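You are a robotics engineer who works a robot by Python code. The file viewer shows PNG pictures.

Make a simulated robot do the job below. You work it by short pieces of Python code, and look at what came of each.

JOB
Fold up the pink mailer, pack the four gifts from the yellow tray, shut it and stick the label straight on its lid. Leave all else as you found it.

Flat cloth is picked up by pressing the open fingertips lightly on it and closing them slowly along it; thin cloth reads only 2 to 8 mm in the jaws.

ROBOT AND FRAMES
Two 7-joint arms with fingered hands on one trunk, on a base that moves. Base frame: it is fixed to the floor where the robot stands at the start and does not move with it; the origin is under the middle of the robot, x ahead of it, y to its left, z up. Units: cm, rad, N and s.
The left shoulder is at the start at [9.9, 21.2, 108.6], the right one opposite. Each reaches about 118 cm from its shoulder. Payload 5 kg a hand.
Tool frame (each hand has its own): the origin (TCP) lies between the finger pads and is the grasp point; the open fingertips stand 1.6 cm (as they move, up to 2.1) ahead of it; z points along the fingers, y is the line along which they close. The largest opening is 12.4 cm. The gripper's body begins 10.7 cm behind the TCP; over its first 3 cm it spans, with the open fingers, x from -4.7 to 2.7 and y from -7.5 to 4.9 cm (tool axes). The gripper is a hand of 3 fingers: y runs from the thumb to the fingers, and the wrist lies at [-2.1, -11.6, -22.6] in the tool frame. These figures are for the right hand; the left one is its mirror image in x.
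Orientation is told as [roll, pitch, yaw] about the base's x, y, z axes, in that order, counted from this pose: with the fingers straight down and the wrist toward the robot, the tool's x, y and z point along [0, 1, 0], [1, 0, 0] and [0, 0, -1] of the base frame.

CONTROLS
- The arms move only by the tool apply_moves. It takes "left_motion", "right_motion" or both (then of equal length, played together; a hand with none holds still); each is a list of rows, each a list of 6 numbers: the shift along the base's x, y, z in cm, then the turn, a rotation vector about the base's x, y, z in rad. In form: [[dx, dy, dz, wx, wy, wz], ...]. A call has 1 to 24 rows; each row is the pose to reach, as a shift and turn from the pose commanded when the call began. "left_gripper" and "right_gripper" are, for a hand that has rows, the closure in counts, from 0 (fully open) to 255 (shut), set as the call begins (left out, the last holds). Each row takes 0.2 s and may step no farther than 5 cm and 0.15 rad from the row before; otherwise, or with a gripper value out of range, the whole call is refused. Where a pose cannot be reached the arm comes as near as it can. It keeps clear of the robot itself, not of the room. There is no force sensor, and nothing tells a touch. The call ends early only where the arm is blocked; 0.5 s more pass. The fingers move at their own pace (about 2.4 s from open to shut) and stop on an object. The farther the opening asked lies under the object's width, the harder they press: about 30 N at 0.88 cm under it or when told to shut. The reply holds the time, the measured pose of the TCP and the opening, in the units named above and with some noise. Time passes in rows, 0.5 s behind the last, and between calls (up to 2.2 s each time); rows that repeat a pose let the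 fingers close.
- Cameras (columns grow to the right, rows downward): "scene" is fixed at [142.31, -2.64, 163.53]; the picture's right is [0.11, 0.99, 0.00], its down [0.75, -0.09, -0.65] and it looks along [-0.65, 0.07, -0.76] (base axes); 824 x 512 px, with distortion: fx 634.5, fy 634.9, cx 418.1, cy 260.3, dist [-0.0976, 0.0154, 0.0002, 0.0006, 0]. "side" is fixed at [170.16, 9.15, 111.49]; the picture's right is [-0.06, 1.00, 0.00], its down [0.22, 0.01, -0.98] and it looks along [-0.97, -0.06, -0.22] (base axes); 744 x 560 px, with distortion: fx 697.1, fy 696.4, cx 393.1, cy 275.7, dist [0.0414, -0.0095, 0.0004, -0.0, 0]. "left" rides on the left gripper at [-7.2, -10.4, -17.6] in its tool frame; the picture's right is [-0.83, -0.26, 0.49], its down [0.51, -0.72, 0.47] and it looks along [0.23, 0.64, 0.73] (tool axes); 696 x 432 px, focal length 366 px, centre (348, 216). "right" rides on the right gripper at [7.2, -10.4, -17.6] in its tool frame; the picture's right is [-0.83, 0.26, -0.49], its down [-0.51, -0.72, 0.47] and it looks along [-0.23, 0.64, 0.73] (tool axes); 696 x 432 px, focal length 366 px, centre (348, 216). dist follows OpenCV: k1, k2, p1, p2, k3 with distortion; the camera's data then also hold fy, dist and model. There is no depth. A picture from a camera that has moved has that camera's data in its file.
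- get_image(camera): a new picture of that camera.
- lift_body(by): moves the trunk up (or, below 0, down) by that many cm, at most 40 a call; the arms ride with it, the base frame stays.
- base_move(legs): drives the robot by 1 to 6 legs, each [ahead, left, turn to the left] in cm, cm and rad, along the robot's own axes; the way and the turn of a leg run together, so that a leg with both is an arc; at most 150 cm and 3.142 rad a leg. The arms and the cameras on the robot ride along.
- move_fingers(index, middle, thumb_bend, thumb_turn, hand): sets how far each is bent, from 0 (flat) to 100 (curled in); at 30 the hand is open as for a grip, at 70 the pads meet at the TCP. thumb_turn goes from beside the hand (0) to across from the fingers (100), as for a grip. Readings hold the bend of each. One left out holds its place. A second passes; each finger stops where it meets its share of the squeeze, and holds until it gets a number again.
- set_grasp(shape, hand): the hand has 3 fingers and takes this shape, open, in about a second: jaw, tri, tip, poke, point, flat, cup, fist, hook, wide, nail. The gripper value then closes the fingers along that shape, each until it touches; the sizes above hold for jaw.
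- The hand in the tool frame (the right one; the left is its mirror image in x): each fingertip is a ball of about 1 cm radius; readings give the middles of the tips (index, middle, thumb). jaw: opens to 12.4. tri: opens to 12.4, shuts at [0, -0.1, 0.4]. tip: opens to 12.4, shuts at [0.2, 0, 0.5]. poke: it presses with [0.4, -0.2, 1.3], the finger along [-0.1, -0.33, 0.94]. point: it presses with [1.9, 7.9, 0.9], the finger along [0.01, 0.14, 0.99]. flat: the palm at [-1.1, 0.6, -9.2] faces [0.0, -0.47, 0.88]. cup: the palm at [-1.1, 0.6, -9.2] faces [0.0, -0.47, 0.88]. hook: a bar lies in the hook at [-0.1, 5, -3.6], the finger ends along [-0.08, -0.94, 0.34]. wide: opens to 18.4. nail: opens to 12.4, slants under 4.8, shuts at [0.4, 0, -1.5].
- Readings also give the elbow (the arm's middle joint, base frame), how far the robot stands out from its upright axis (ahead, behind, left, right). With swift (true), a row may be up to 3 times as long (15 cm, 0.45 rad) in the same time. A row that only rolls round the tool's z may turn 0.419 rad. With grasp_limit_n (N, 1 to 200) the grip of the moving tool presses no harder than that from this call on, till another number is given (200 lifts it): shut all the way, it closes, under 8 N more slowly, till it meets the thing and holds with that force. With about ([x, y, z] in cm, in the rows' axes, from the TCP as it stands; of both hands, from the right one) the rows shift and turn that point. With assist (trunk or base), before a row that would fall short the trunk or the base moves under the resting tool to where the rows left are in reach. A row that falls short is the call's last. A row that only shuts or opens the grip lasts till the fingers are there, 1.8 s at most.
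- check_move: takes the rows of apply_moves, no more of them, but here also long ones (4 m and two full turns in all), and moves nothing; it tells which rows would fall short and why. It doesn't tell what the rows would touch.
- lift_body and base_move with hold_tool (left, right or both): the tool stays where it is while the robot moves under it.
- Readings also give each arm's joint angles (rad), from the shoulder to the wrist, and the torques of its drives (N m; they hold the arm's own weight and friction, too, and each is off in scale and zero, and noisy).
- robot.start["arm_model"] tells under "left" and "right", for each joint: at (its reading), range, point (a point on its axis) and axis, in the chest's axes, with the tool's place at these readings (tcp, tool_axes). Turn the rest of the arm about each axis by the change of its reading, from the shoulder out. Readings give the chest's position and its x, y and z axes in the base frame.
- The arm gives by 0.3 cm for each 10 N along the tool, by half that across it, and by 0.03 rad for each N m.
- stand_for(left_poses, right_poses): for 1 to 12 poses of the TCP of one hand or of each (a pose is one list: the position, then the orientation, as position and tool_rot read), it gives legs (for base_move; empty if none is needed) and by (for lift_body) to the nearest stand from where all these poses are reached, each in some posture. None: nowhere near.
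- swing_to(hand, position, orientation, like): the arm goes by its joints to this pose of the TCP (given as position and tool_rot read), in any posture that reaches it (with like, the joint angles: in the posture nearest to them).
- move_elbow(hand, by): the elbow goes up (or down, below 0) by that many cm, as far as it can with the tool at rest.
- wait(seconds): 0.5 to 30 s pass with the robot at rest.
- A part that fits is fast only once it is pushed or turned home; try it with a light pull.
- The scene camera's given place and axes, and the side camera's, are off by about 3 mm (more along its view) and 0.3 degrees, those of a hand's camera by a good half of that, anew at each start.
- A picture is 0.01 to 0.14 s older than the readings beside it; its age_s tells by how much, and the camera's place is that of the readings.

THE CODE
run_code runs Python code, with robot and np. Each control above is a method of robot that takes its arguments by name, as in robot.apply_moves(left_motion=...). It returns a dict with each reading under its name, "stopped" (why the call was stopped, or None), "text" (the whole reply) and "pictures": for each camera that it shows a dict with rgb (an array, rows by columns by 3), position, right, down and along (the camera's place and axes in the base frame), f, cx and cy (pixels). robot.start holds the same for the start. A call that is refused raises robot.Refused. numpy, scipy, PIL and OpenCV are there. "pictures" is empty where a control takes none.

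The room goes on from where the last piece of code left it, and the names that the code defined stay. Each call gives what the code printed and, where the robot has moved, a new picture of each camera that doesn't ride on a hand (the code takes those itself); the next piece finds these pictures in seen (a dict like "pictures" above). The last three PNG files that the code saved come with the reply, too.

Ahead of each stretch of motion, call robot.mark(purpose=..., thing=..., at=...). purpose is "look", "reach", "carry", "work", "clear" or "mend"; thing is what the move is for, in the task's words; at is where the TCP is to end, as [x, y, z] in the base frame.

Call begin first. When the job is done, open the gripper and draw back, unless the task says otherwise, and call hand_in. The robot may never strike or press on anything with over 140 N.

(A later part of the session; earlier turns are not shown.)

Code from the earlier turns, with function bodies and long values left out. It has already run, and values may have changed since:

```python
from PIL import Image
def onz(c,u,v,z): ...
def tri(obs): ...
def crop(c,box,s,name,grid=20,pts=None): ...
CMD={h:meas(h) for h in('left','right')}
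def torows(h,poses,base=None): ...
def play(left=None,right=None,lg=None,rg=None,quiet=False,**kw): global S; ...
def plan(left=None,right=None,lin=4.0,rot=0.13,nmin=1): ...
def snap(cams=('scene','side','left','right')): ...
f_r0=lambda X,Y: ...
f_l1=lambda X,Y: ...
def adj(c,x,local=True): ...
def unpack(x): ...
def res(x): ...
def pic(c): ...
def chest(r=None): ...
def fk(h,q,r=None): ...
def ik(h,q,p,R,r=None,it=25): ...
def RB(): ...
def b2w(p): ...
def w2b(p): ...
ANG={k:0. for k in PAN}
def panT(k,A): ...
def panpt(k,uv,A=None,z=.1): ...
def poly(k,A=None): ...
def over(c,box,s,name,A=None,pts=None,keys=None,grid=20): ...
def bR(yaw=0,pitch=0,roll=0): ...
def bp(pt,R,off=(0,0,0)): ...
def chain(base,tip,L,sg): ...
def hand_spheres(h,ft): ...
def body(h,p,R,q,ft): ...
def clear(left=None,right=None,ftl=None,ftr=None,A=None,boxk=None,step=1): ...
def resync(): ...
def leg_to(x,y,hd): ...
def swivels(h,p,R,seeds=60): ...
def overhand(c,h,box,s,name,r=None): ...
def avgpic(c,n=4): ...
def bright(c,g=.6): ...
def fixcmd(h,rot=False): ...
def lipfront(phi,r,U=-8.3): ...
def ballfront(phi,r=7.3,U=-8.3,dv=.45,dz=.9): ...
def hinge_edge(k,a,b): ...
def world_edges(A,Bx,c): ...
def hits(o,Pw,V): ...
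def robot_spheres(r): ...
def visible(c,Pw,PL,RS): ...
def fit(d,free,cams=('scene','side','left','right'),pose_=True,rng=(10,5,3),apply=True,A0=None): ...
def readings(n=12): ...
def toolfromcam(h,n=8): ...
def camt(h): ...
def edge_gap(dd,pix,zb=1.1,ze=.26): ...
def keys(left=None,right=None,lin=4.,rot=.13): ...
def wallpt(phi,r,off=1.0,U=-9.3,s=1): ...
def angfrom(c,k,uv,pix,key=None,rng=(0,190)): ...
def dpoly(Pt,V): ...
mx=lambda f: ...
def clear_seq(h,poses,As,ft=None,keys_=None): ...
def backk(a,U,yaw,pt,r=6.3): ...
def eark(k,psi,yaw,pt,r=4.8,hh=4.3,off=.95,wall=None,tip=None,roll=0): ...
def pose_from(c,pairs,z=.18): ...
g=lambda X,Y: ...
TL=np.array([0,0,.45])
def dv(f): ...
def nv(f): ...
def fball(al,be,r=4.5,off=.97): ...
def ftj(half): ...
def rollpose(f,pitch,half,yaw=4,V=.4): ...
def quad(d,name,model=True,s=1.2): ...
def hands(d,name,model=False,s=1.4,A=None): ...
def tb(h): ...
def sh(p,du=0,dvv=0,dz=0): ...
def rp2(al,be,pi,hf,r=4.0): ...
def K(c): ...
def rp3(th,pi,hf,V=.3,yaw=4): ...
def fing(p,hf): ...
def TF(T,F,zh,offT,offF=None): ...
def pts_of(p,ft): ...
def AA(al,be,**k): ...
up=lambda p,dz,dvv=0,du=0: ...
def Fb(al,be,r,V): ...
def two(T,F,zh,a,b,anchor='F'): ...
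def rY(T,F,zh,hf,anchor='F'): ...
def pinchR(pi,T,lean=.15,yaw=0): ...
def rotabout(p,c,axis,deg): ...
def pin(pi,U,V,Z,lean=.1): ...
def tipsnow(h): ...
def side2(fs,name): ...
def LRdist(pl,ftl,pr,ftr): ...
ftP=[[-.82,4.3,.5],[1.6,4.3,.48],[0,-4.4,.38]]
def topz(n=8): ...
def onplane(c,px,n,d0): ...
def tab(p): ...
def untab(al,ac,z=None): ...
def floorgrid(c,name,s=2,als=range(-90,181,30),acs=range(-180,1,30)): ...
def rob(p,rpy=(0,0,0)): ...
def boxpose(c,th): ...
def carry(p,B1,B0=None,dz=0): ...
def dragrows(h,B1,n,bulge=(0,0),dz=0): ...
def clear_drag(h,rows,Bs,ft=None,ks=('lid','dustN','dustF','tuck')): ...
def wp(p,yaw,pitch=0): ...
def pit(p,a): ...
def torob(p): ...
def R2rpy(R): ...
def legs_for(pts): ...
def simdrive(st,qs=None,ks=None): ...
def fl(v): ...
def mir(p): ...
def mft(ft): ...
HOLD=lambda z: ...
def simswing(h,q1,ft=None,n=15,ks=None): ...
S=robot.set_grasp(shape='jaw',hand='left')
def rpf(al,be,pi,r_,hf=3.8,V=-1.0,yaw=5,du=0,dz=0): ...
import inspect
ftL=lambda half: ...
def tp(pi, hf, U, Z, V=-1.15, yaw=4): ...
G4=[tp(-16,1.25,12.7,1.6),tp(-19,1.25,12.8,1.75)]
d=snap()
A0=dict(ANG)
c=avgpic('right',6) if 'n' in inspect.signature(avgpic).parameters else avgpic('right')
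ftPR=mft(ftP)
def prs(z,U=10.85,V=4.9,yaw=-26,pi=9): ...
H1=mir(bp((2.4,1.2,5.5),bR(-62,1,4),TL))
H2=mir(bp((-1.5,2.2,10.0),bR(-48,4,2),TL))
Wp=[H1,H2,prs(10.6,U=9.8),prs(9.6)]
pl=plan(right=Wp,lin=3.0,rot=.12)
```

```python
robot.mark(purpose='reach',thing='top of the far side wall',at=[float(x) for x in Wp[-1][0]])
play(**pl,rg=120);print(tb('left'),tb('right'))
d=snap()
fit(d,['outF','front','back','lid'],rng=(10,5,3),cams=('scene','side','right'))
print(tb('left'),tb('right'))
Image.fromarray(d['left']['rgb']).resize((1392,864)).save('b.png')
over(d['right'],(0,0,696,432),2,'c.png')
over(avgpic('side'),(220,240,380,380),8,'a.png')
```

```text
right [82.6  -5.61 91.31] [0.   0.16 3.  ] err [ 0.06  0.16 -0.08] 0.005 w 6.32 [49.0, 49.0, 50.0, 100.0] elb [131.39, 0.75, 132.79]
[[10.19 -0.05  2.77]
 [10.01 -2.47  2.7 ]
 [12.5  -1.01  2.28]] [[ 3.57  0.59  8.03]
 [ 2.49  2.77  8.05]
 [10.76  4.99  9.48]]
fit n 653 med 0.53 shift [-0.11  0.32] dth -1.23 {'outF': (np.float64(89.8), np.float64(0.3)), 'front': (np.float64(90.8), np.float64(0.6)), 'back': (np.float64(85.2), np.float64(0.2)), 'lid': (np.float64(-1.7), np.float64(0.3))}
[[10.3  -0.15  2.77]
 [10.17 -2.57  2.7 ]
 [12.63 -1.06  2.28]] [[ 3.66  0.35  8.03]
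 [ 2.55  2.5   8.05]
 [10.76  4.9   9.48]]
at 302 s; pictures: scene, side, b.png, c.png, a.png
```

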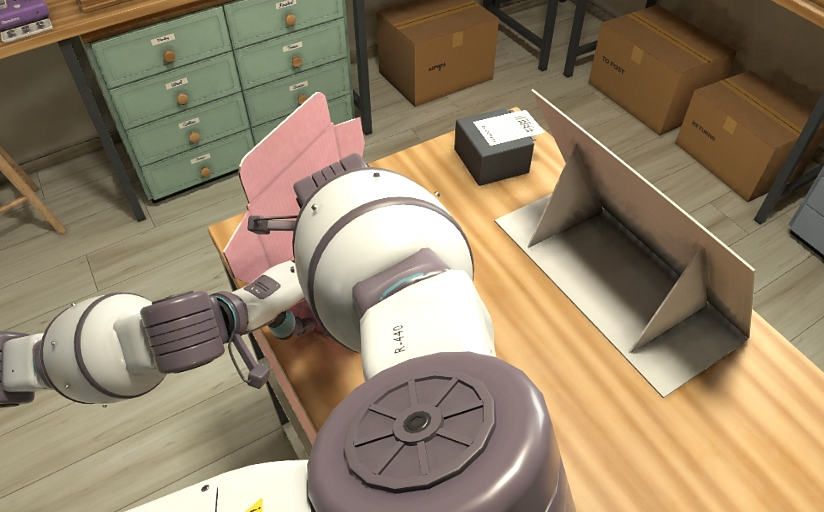

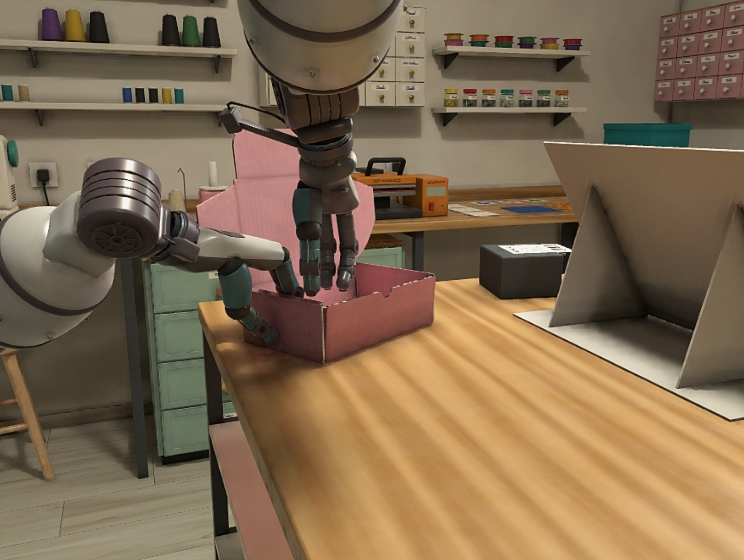

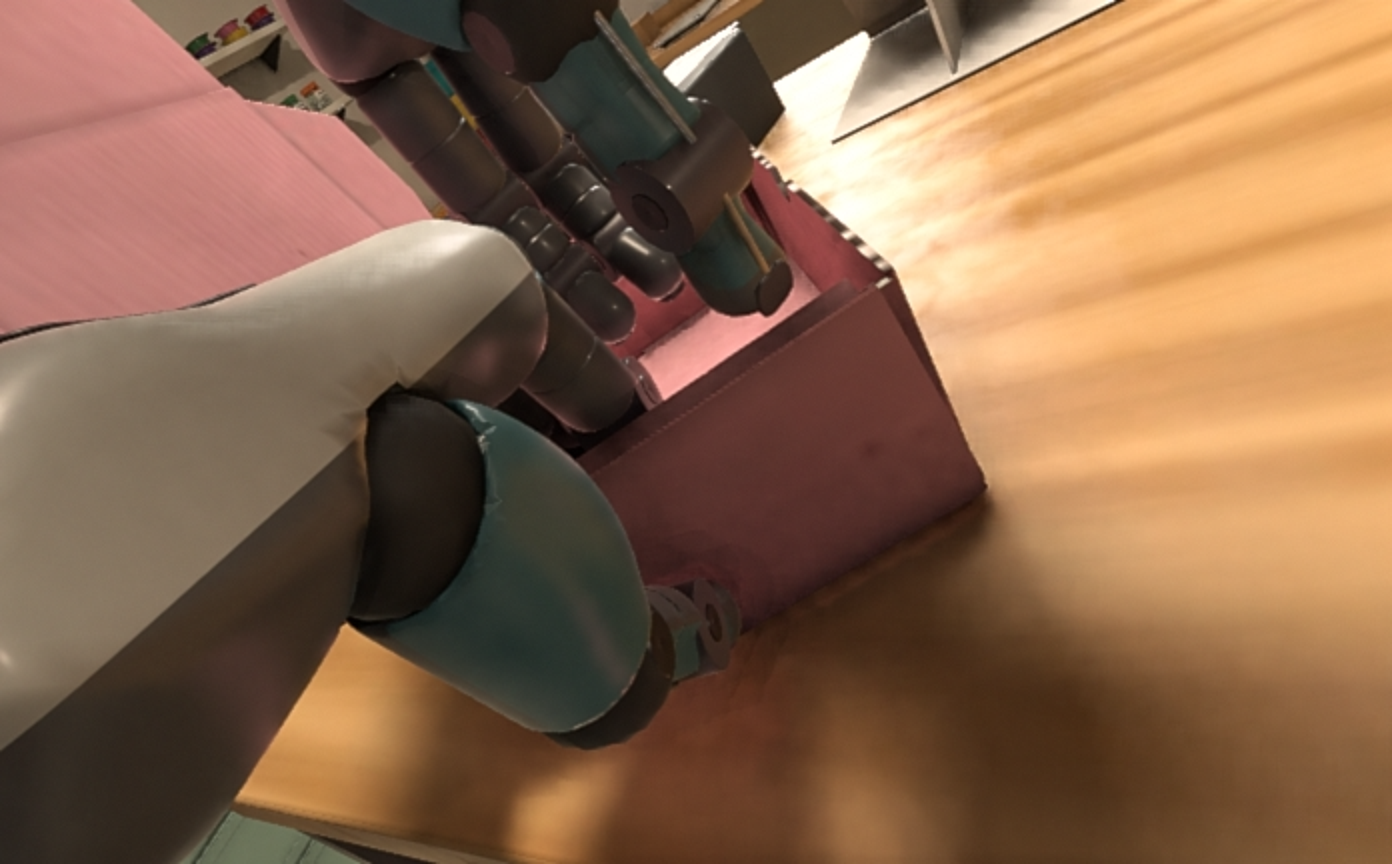

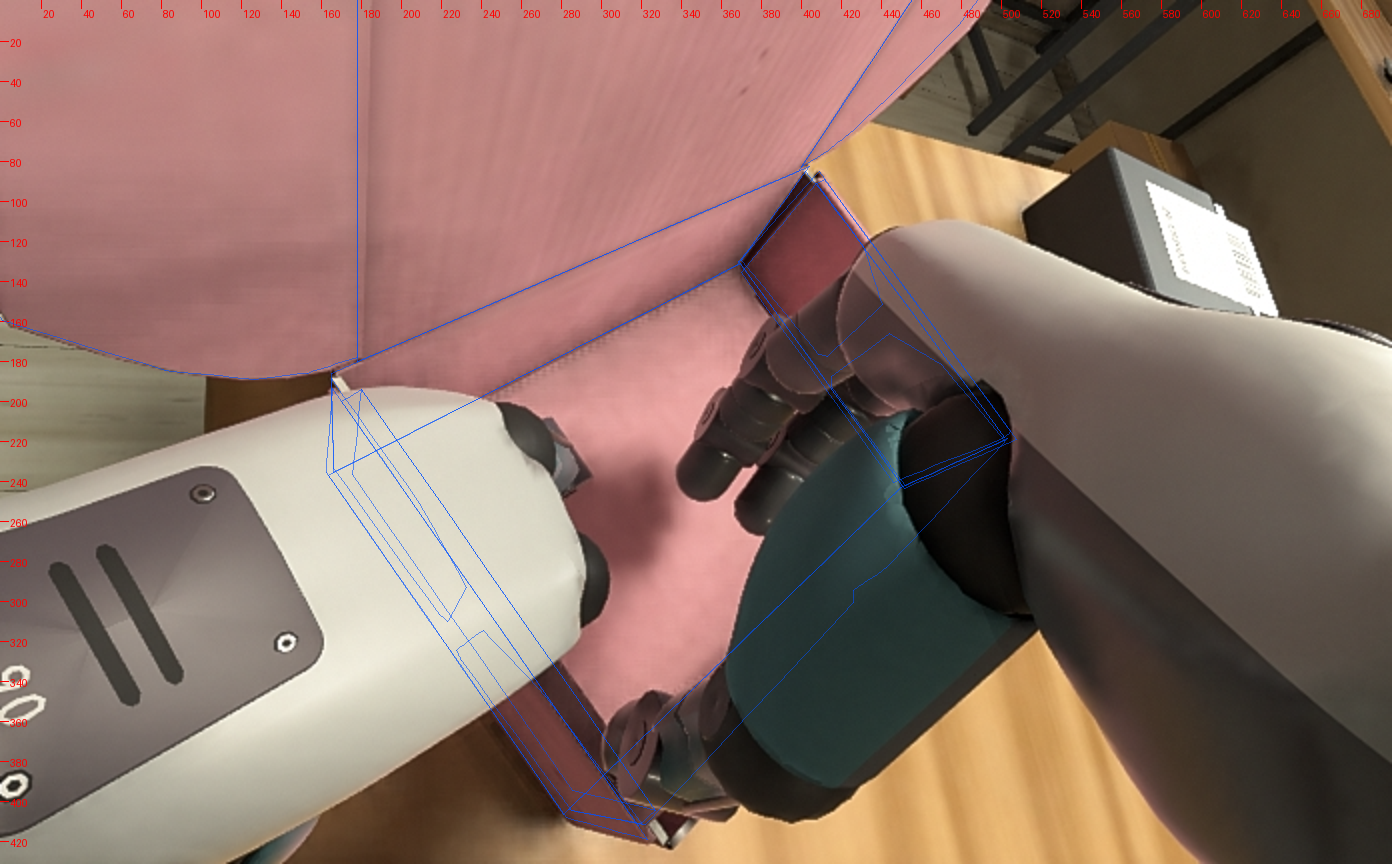

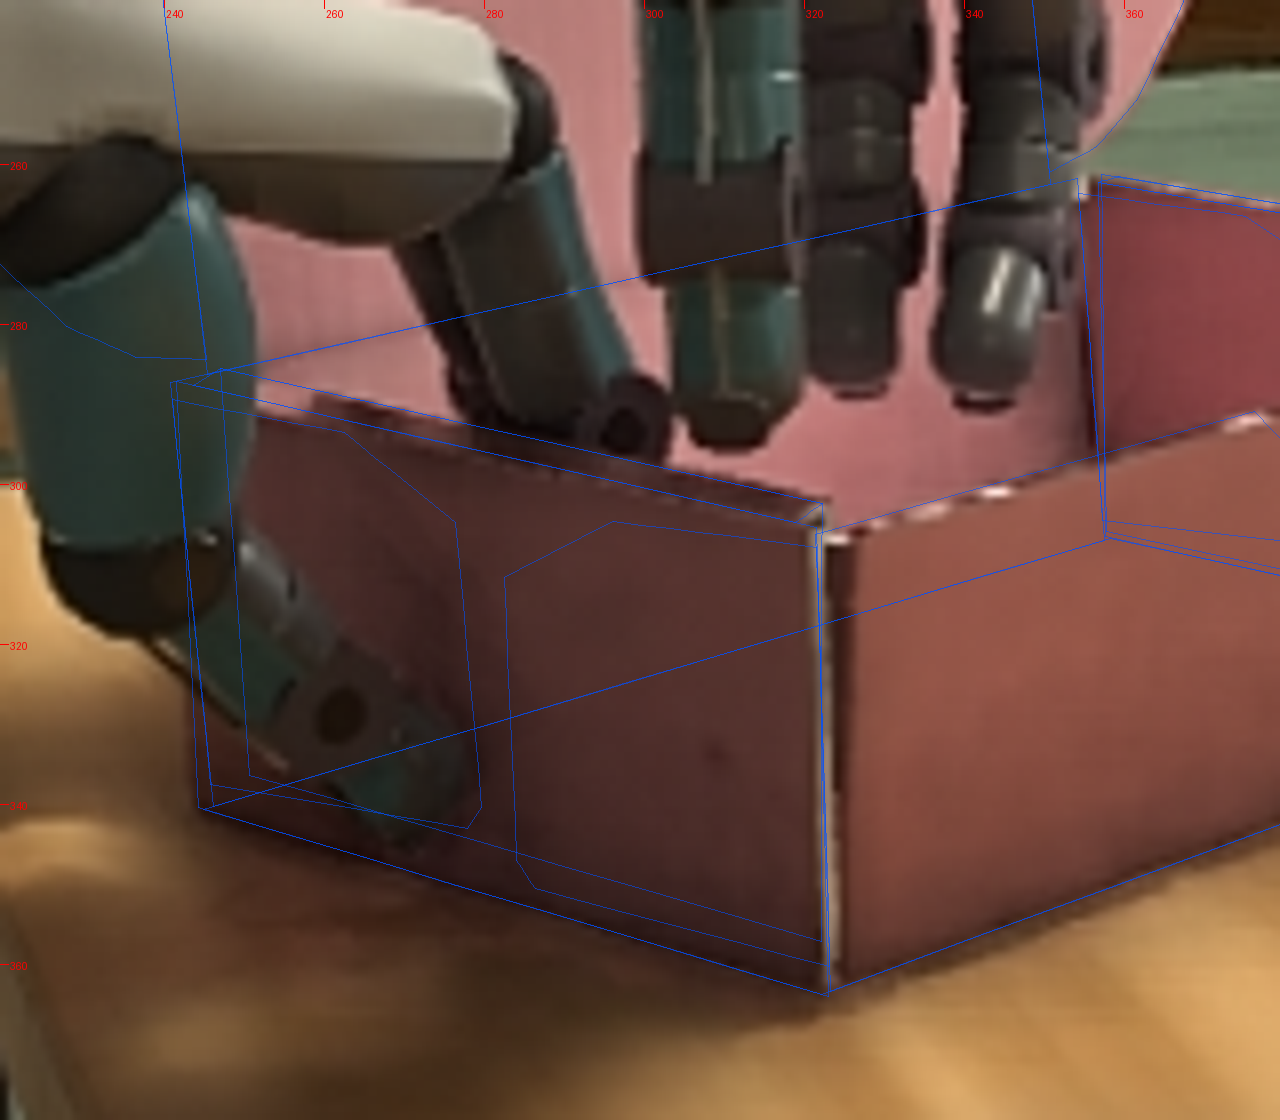

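```python
ANG.update(front=86)
W2=[prs(8.7,U=10.98),prs(8.0,U=10.98),prs(7.4,U=10.98)]
robot.mark(purpose='work',thing='tabs of the far side wall',at=[float(x) for x in W2[-1][0]])
b0=d
play(right=W2);print(tb('left'),tb('right'))
d=snap()
cl=avgpic('left');crop(cl,(260,100,520,340),5,'b.png')
over(d['right'],(0,0,696,432),2,'c.png')
crop(avgpic('side'),(220,240,380,380),8,'a.png')
```

```text
right [82.61 -5.8  90.23] [-0.    0.17  2.97] err [-0.1  -0.12  1.04] 0.017 w 6.66 [49.0, 49.0, 49.0, 100.0] elb [130.34, 0.61, 132.02]
[[10.39 -0.27  2.82]
 [10.26 -2.7   2.75]
 [12.69 -1.18  2.34]] [[ 3.74  0.3   6.87]
 [ 2.67  2.48  6.91]
 [11.21  4.93  8.66]]
at 303 s; pictures: scene, side, b.png, c.png, a.png
```

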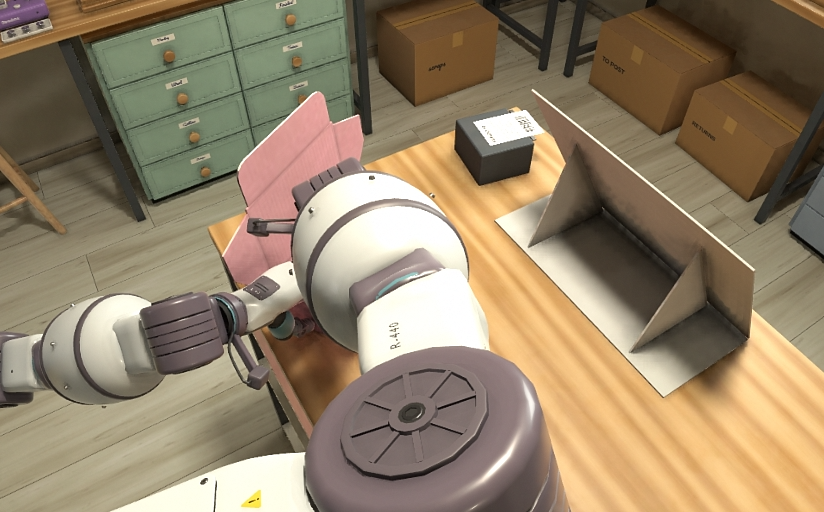

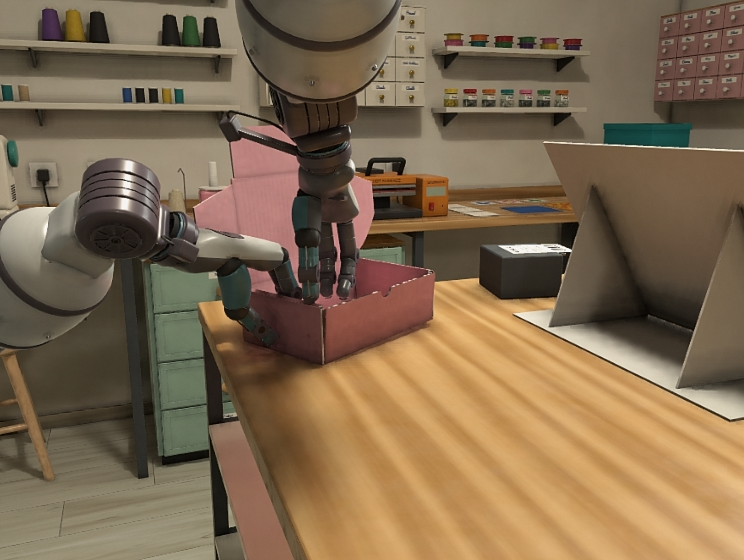

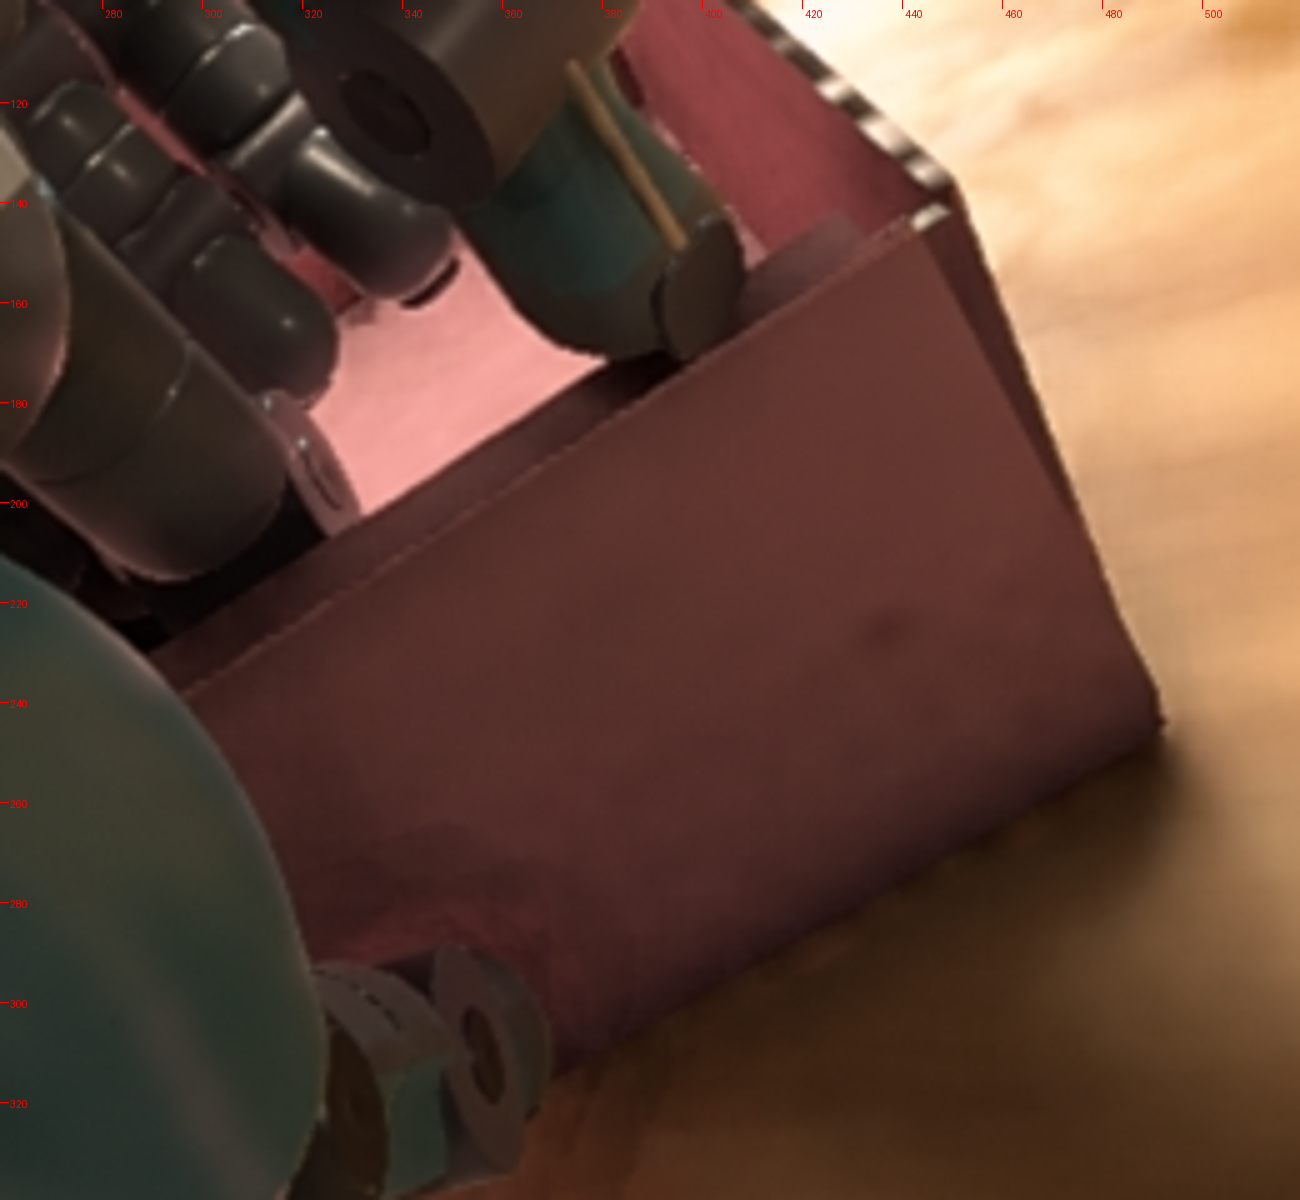

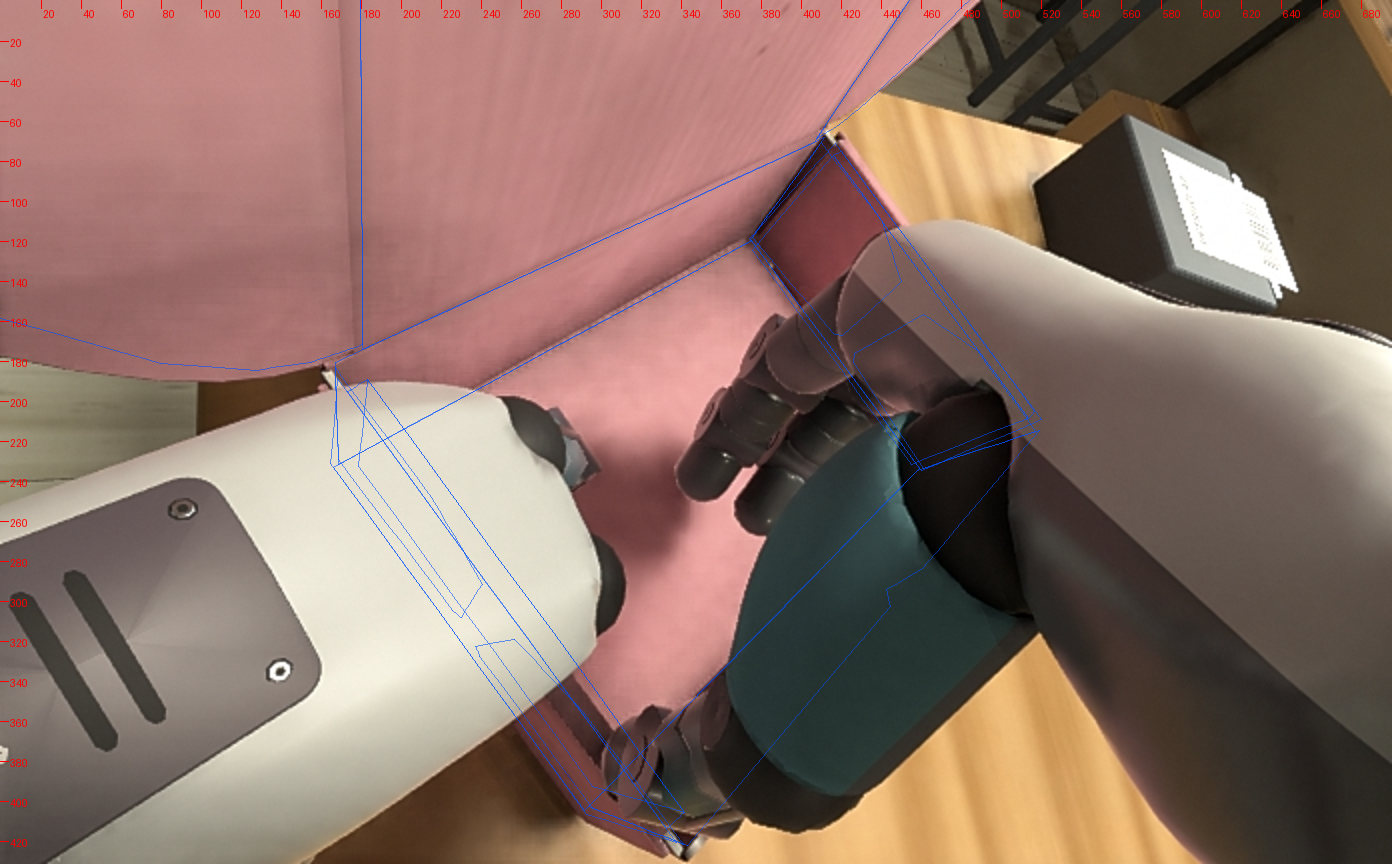

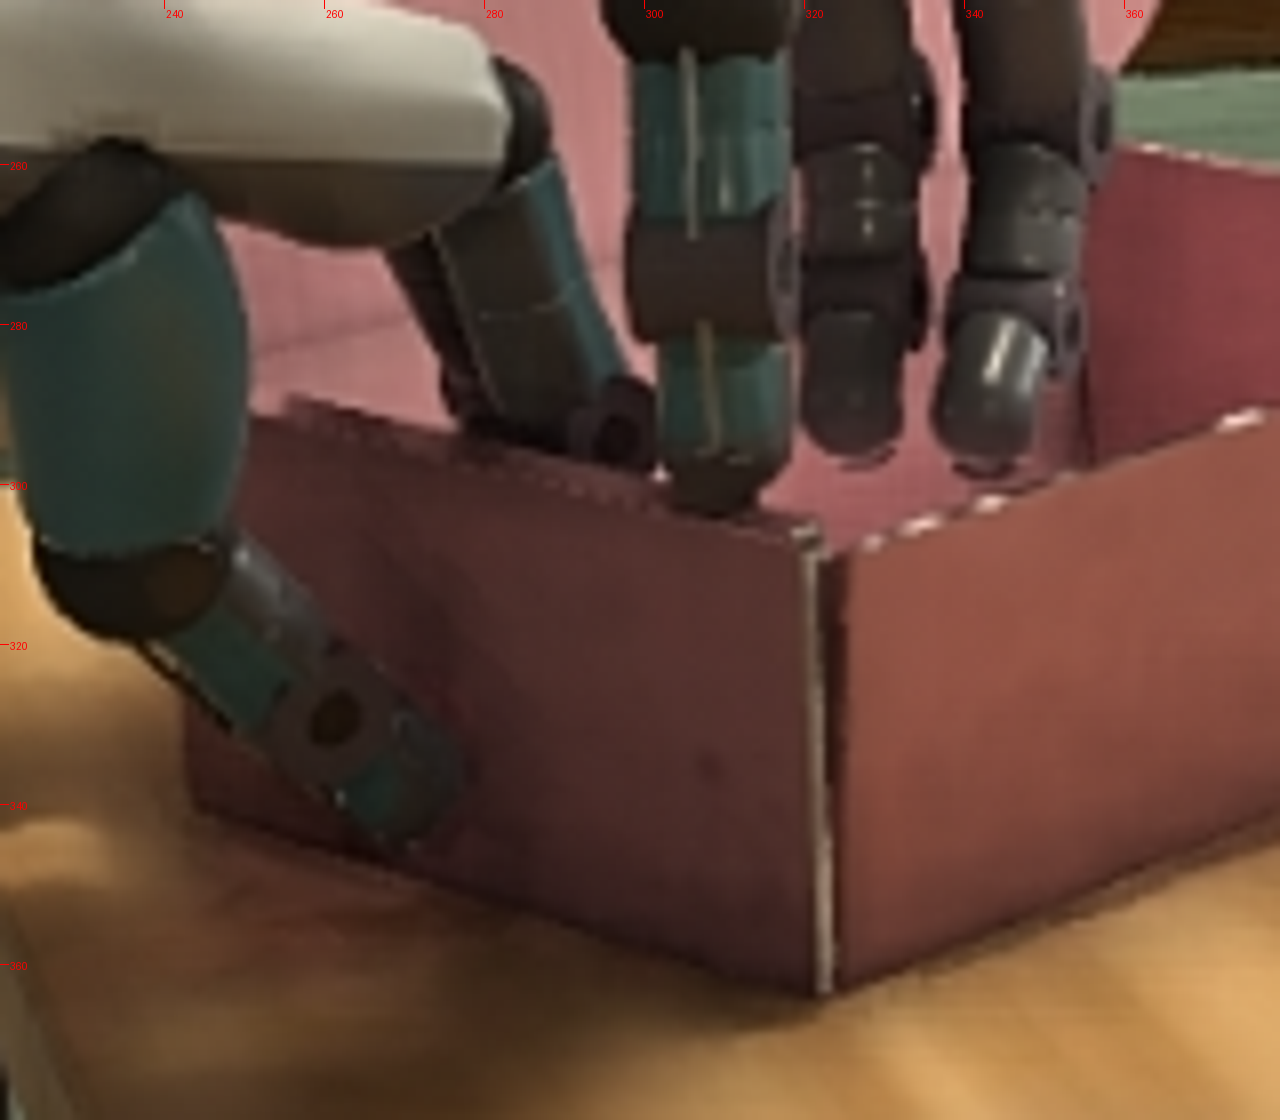

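```python
print(S['text'])
print([k for k in S.keys()])
```

```text
time: 302.9
left_position: [84.24, -11.94, 84.77]
left_tool_rot: [-0.001, -0.328, 2.476]
left_gripper_width: 1.22
left_shape: jaw
left_bend: [67.0, 67.0, 67.0, 100.0]
left_fingertips: [[-0.89, 1.53, 0.36], [1.54, 1.53, 0.43], [-0.08, -0.84, 0.06]]
left_joint angles: [0.967, 0.227, -0.836, 2.049, -0.316, -1.653, 0.934]
left_joint torques: [28.55, -3.25, 12.57, 10.72, -1.97, 1.15, 0.6]
left_elbow: [85.71, -61.98, 81.39]
right_position: [82.61, -5.8, 90.23]
right_tool_rot: [-0.003, 0.174, 2.971]
right_gripper_width: 6.66
right_shape: jaw
right_bend: [49.0, 49.0, 49.0, 100.0]
right_fingertips: [[0.84, 4.2, 0.54], [-1.59, 4.2, 0.51], [-0.07, -4.72, 0.29]]
right_joint angles: [2.368, 0.604, -2.145, 1.77, 1.484, -0.717, 0.555]
right_joint torques: [29.04, -2.22, 8.22, -1.08, -0.19, -0.1, -0.25]
right_elbow: [130.34, 0.61, 132.02]
right joints allow a turn about the tool's z of: [2.967, -3.142]
trunk travel left (down, up): [-41.7, 14.6]
robot x, y, heading: [128.71, -65.13, 2.309]
stands out: [83.7, 26.6, 37.9, 55.2]
chest position: [124.51, -61.12, 123.04]
chest axes: [[-0.5899, 0.6511, -0.4777], [-0.741, -0.6715, -0.0003], [-0.3209, 0.3538, 0.8785]]
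['stopped', 'text', 'time', 'left_position', 'left_tool_rot', 'left_gripper_width', 'left_shape', 'left_bend', 'left_fingertips', 'left_joint angles', 'left_joint torques', 'left_elbow', 'right_position', 'right_tool_rot', 'right_gripper_width', 'right_shape', 'right_bend', 'right_fingertips', 'right_joint angles', 'right_joint torques', 'right_elbow', "right joints allow a turn about the tool's z of", 'trunk travel left (down, up)', 'robot x, y, heading', 'stands out', 'chest position', 'chest axes', 'pictures']
at 303 s; pictures: none, as the robot has not moved
```

```python
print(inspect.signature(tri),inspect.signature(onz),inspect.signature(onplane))
cs=avgpic('side',8);cl=avgpic('left',8)
crop(cs,(295,285,335,315),30,'a.png',grid=5)
crop(cl,(365,125,455,185),14,'b.png',grid=10)
print(w2b(cl['position']),w2b(cs['position']))
```

```text
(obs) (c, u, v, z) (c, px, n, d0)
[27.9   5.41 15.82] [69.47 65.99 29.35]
at 303 s; pictures: a.png, b.png
```

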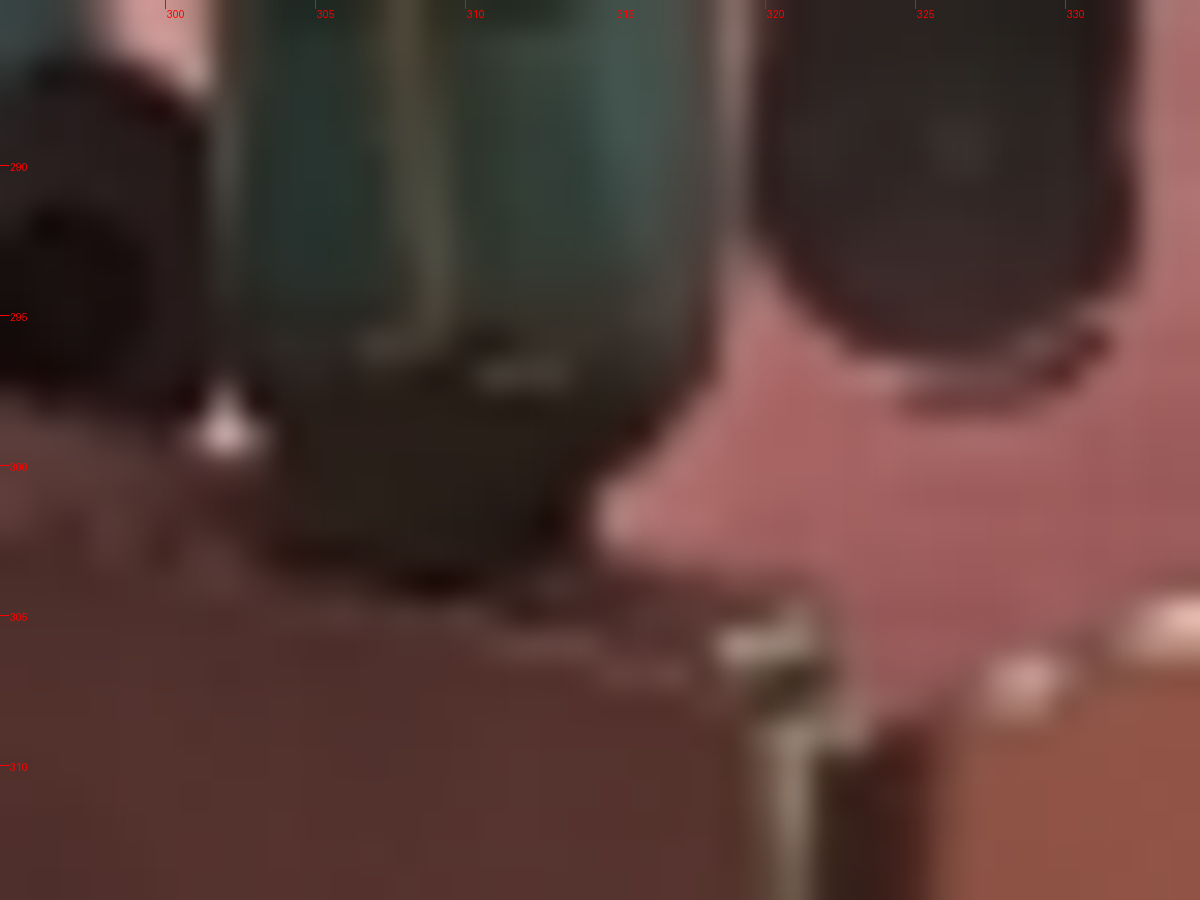

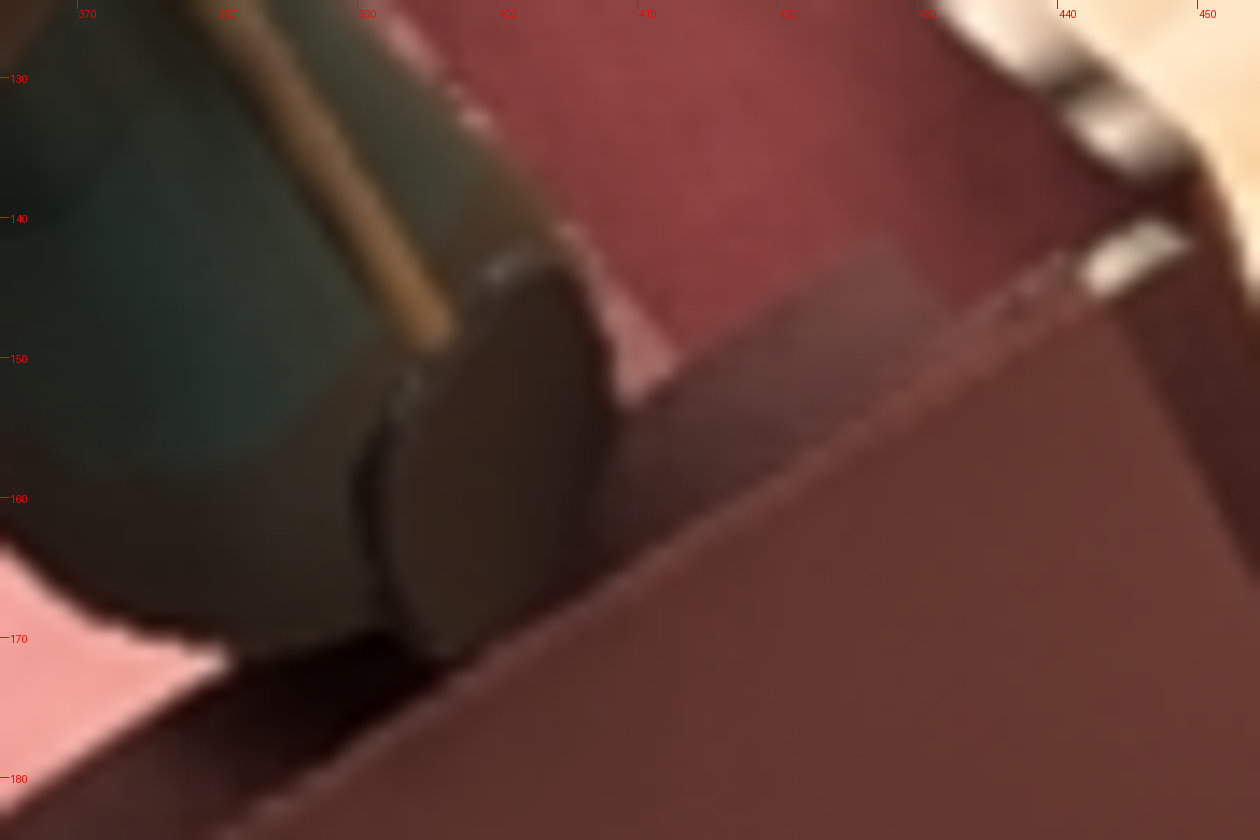

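```python
W3=[prs(8.8,U=10.95,pi=10),prs(9.0,U=10.6,pi=13),prs(8.2,U=10.55,pi=13),prs(7.35,U=10.5,pi=13)]
clear(right=W3,ftr=ftPR,boxk=['lid','dustF','back','front'])
r=robot.check_move(right_motion=torows('right',W3));print(r['text'][:60])
if r['text'].startswith('every row'):
    robot.mark(purpose='work',thing='tabs of the far side wall',at=[float(x) for x in W3[-1][0]])
    play(right=W3);print(tb('left'),tb('right'))
    d=snap()
    cl=avgpic('left',6);crop(cl,(330,100,480,220),9,'b.png',grid=10)
    over(d['right'],(0,0,696,432),2,'c.png')
    crop(avgpic('side',6),(220,240,380,380),8,'a.png')
```

```text
right q [ 2.35  0.57 -2.15  1.72  1.54 -0.75  0.5 ] elbow [128.9    0.29 131.76]
{'r:table': (4.3, 'index', 3), 'r:lid': (6.2, 'index', 3), 'r:back': (6.4, 'index', 3), 'r:front': (2.0, 'thumb', 3), 'L-R': (1.7, 'index', 'thumb', 3)}
every row is in reach
right fingertips at the last pose, as 
right [82.21 -5.67 89.85] [0.   0.25 2.97] err [-0.14 -0.26  1.02] 0.027 w 6.72 [49.0, 49.0, 48.0, 99.0] elb [128.41, 0.11, 132.42]
[[10.39 -0.3   2.83]
 [10.26 -2.73  2.75]
 [12.75 -1.18  2.28]] [[ 3.43  0.23  6.18]
 [ 2.37  2.41  6.2 ]
 [10.94  4.55  8.51]]
at 304 s; pictures: scene, side, b.png, c.png, a.png
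```

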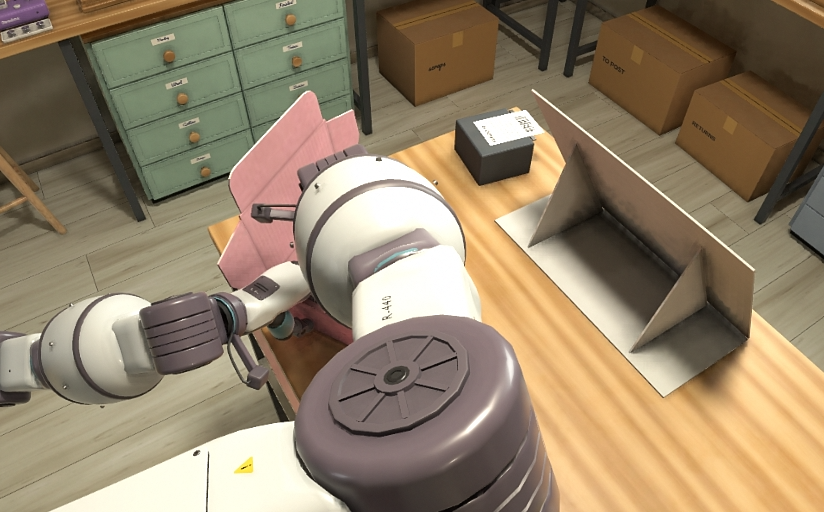

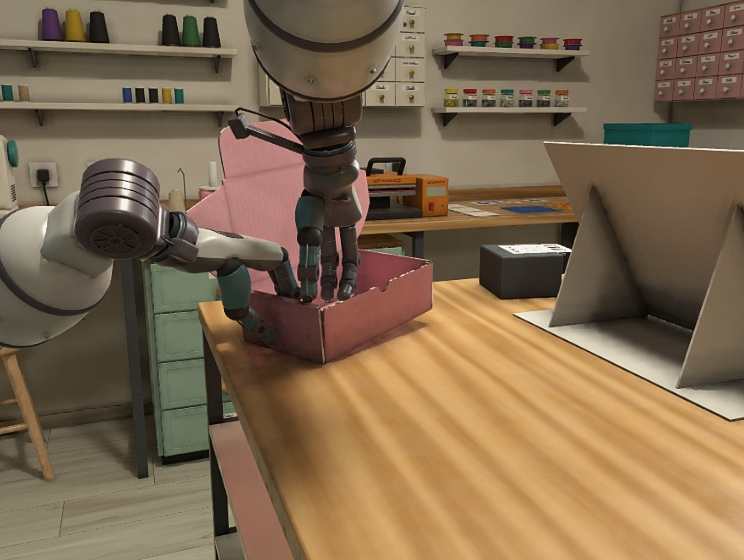

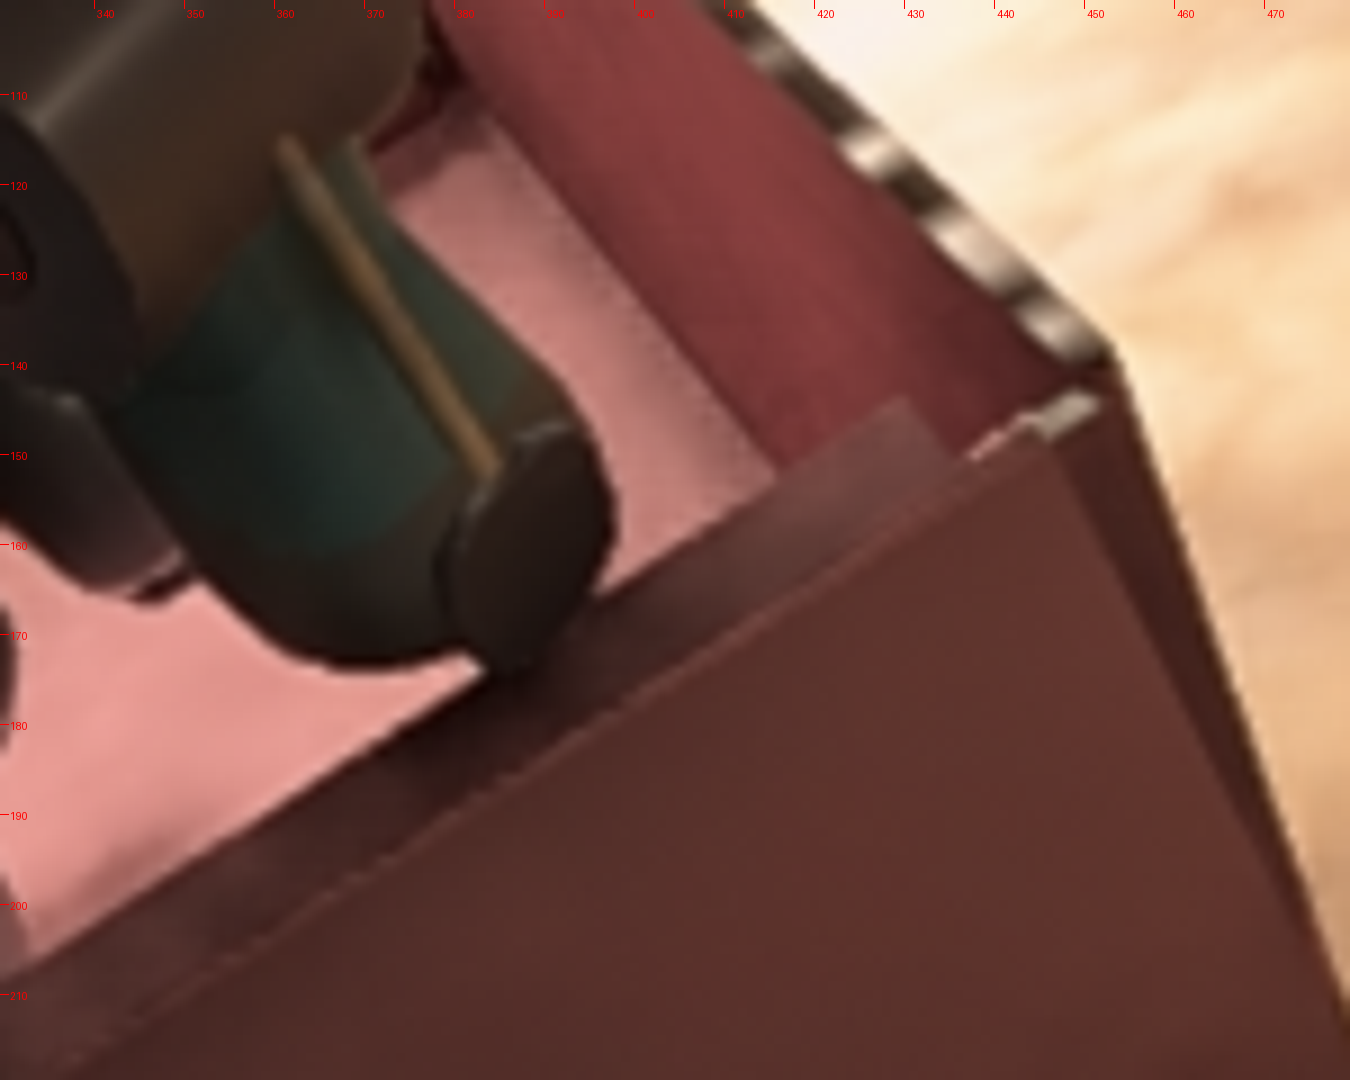

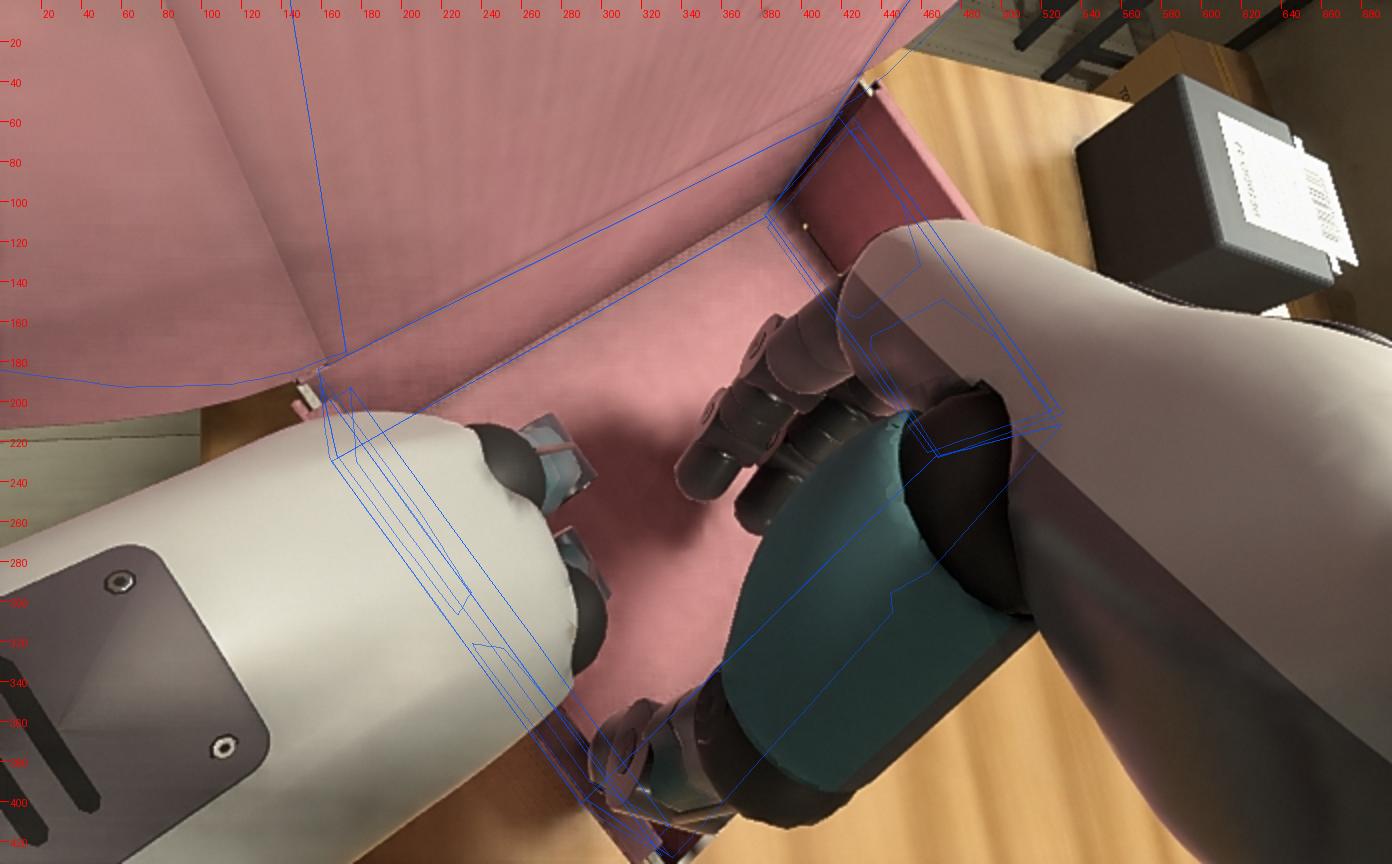

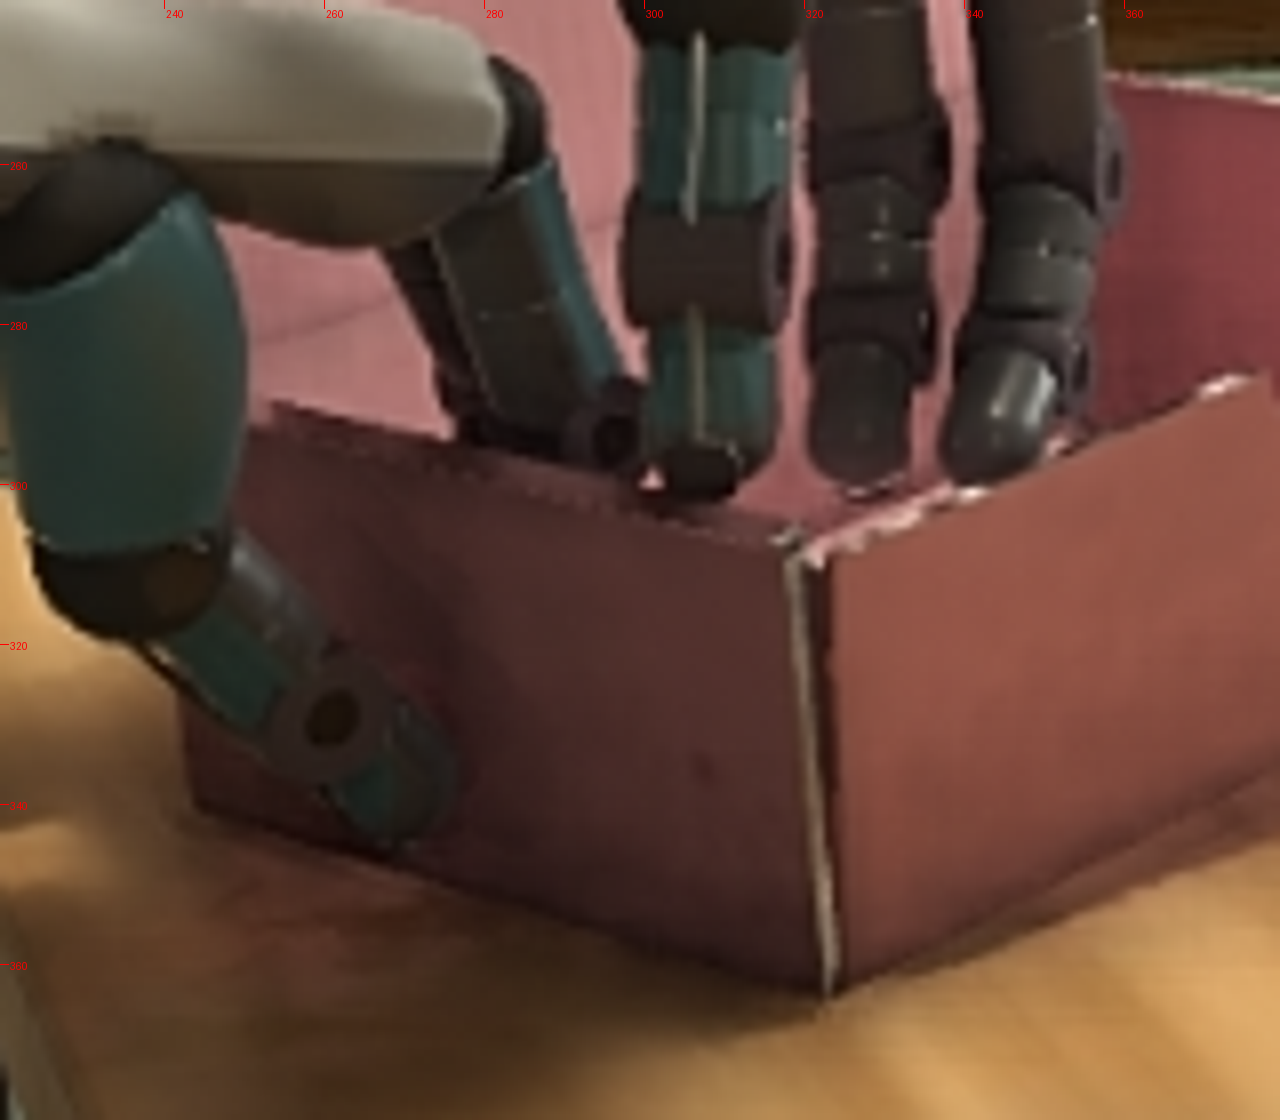

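```python
robot.mark(purpose='work',thing='tabs of the far side wall',at=[float(x) for x in CMD['left'][0]])
play(left=[CMD['left']],grasp_limit_n=6);print(tb('left'),tb('right'),S['left_gripper_width'])
d=snap()
cl=avgpic('left',6);crop(cl,(330,100,480,220),9,'b.png',grid=10)
over(d['right'],(0,0,696,432),2,'c.png')
crop(avgpic('side',6),(220,240,380,380),8,'a.png')
```

```text
left [ 84.19 -11.97  84.82] [-0.   -0.33  2.48] err [ 0.17 -0.33  0.19] 0.004 w 1.17 [66.0, 66.0, 67.0, 100.0] elb [85.29, -61.83, 81.1]
[[10.3  -0.38  2.81]
 [10.23 -2.77  2.74]
 [12.74 -1.18  2.18]] [[ 3.43  0.22  6.14]
 [ 2.38  2.41  6.16]
 [10.84  4.5   8.49]] 1.17
at 305 s; pictures: scene, side, b.png, c.png, a.png
```

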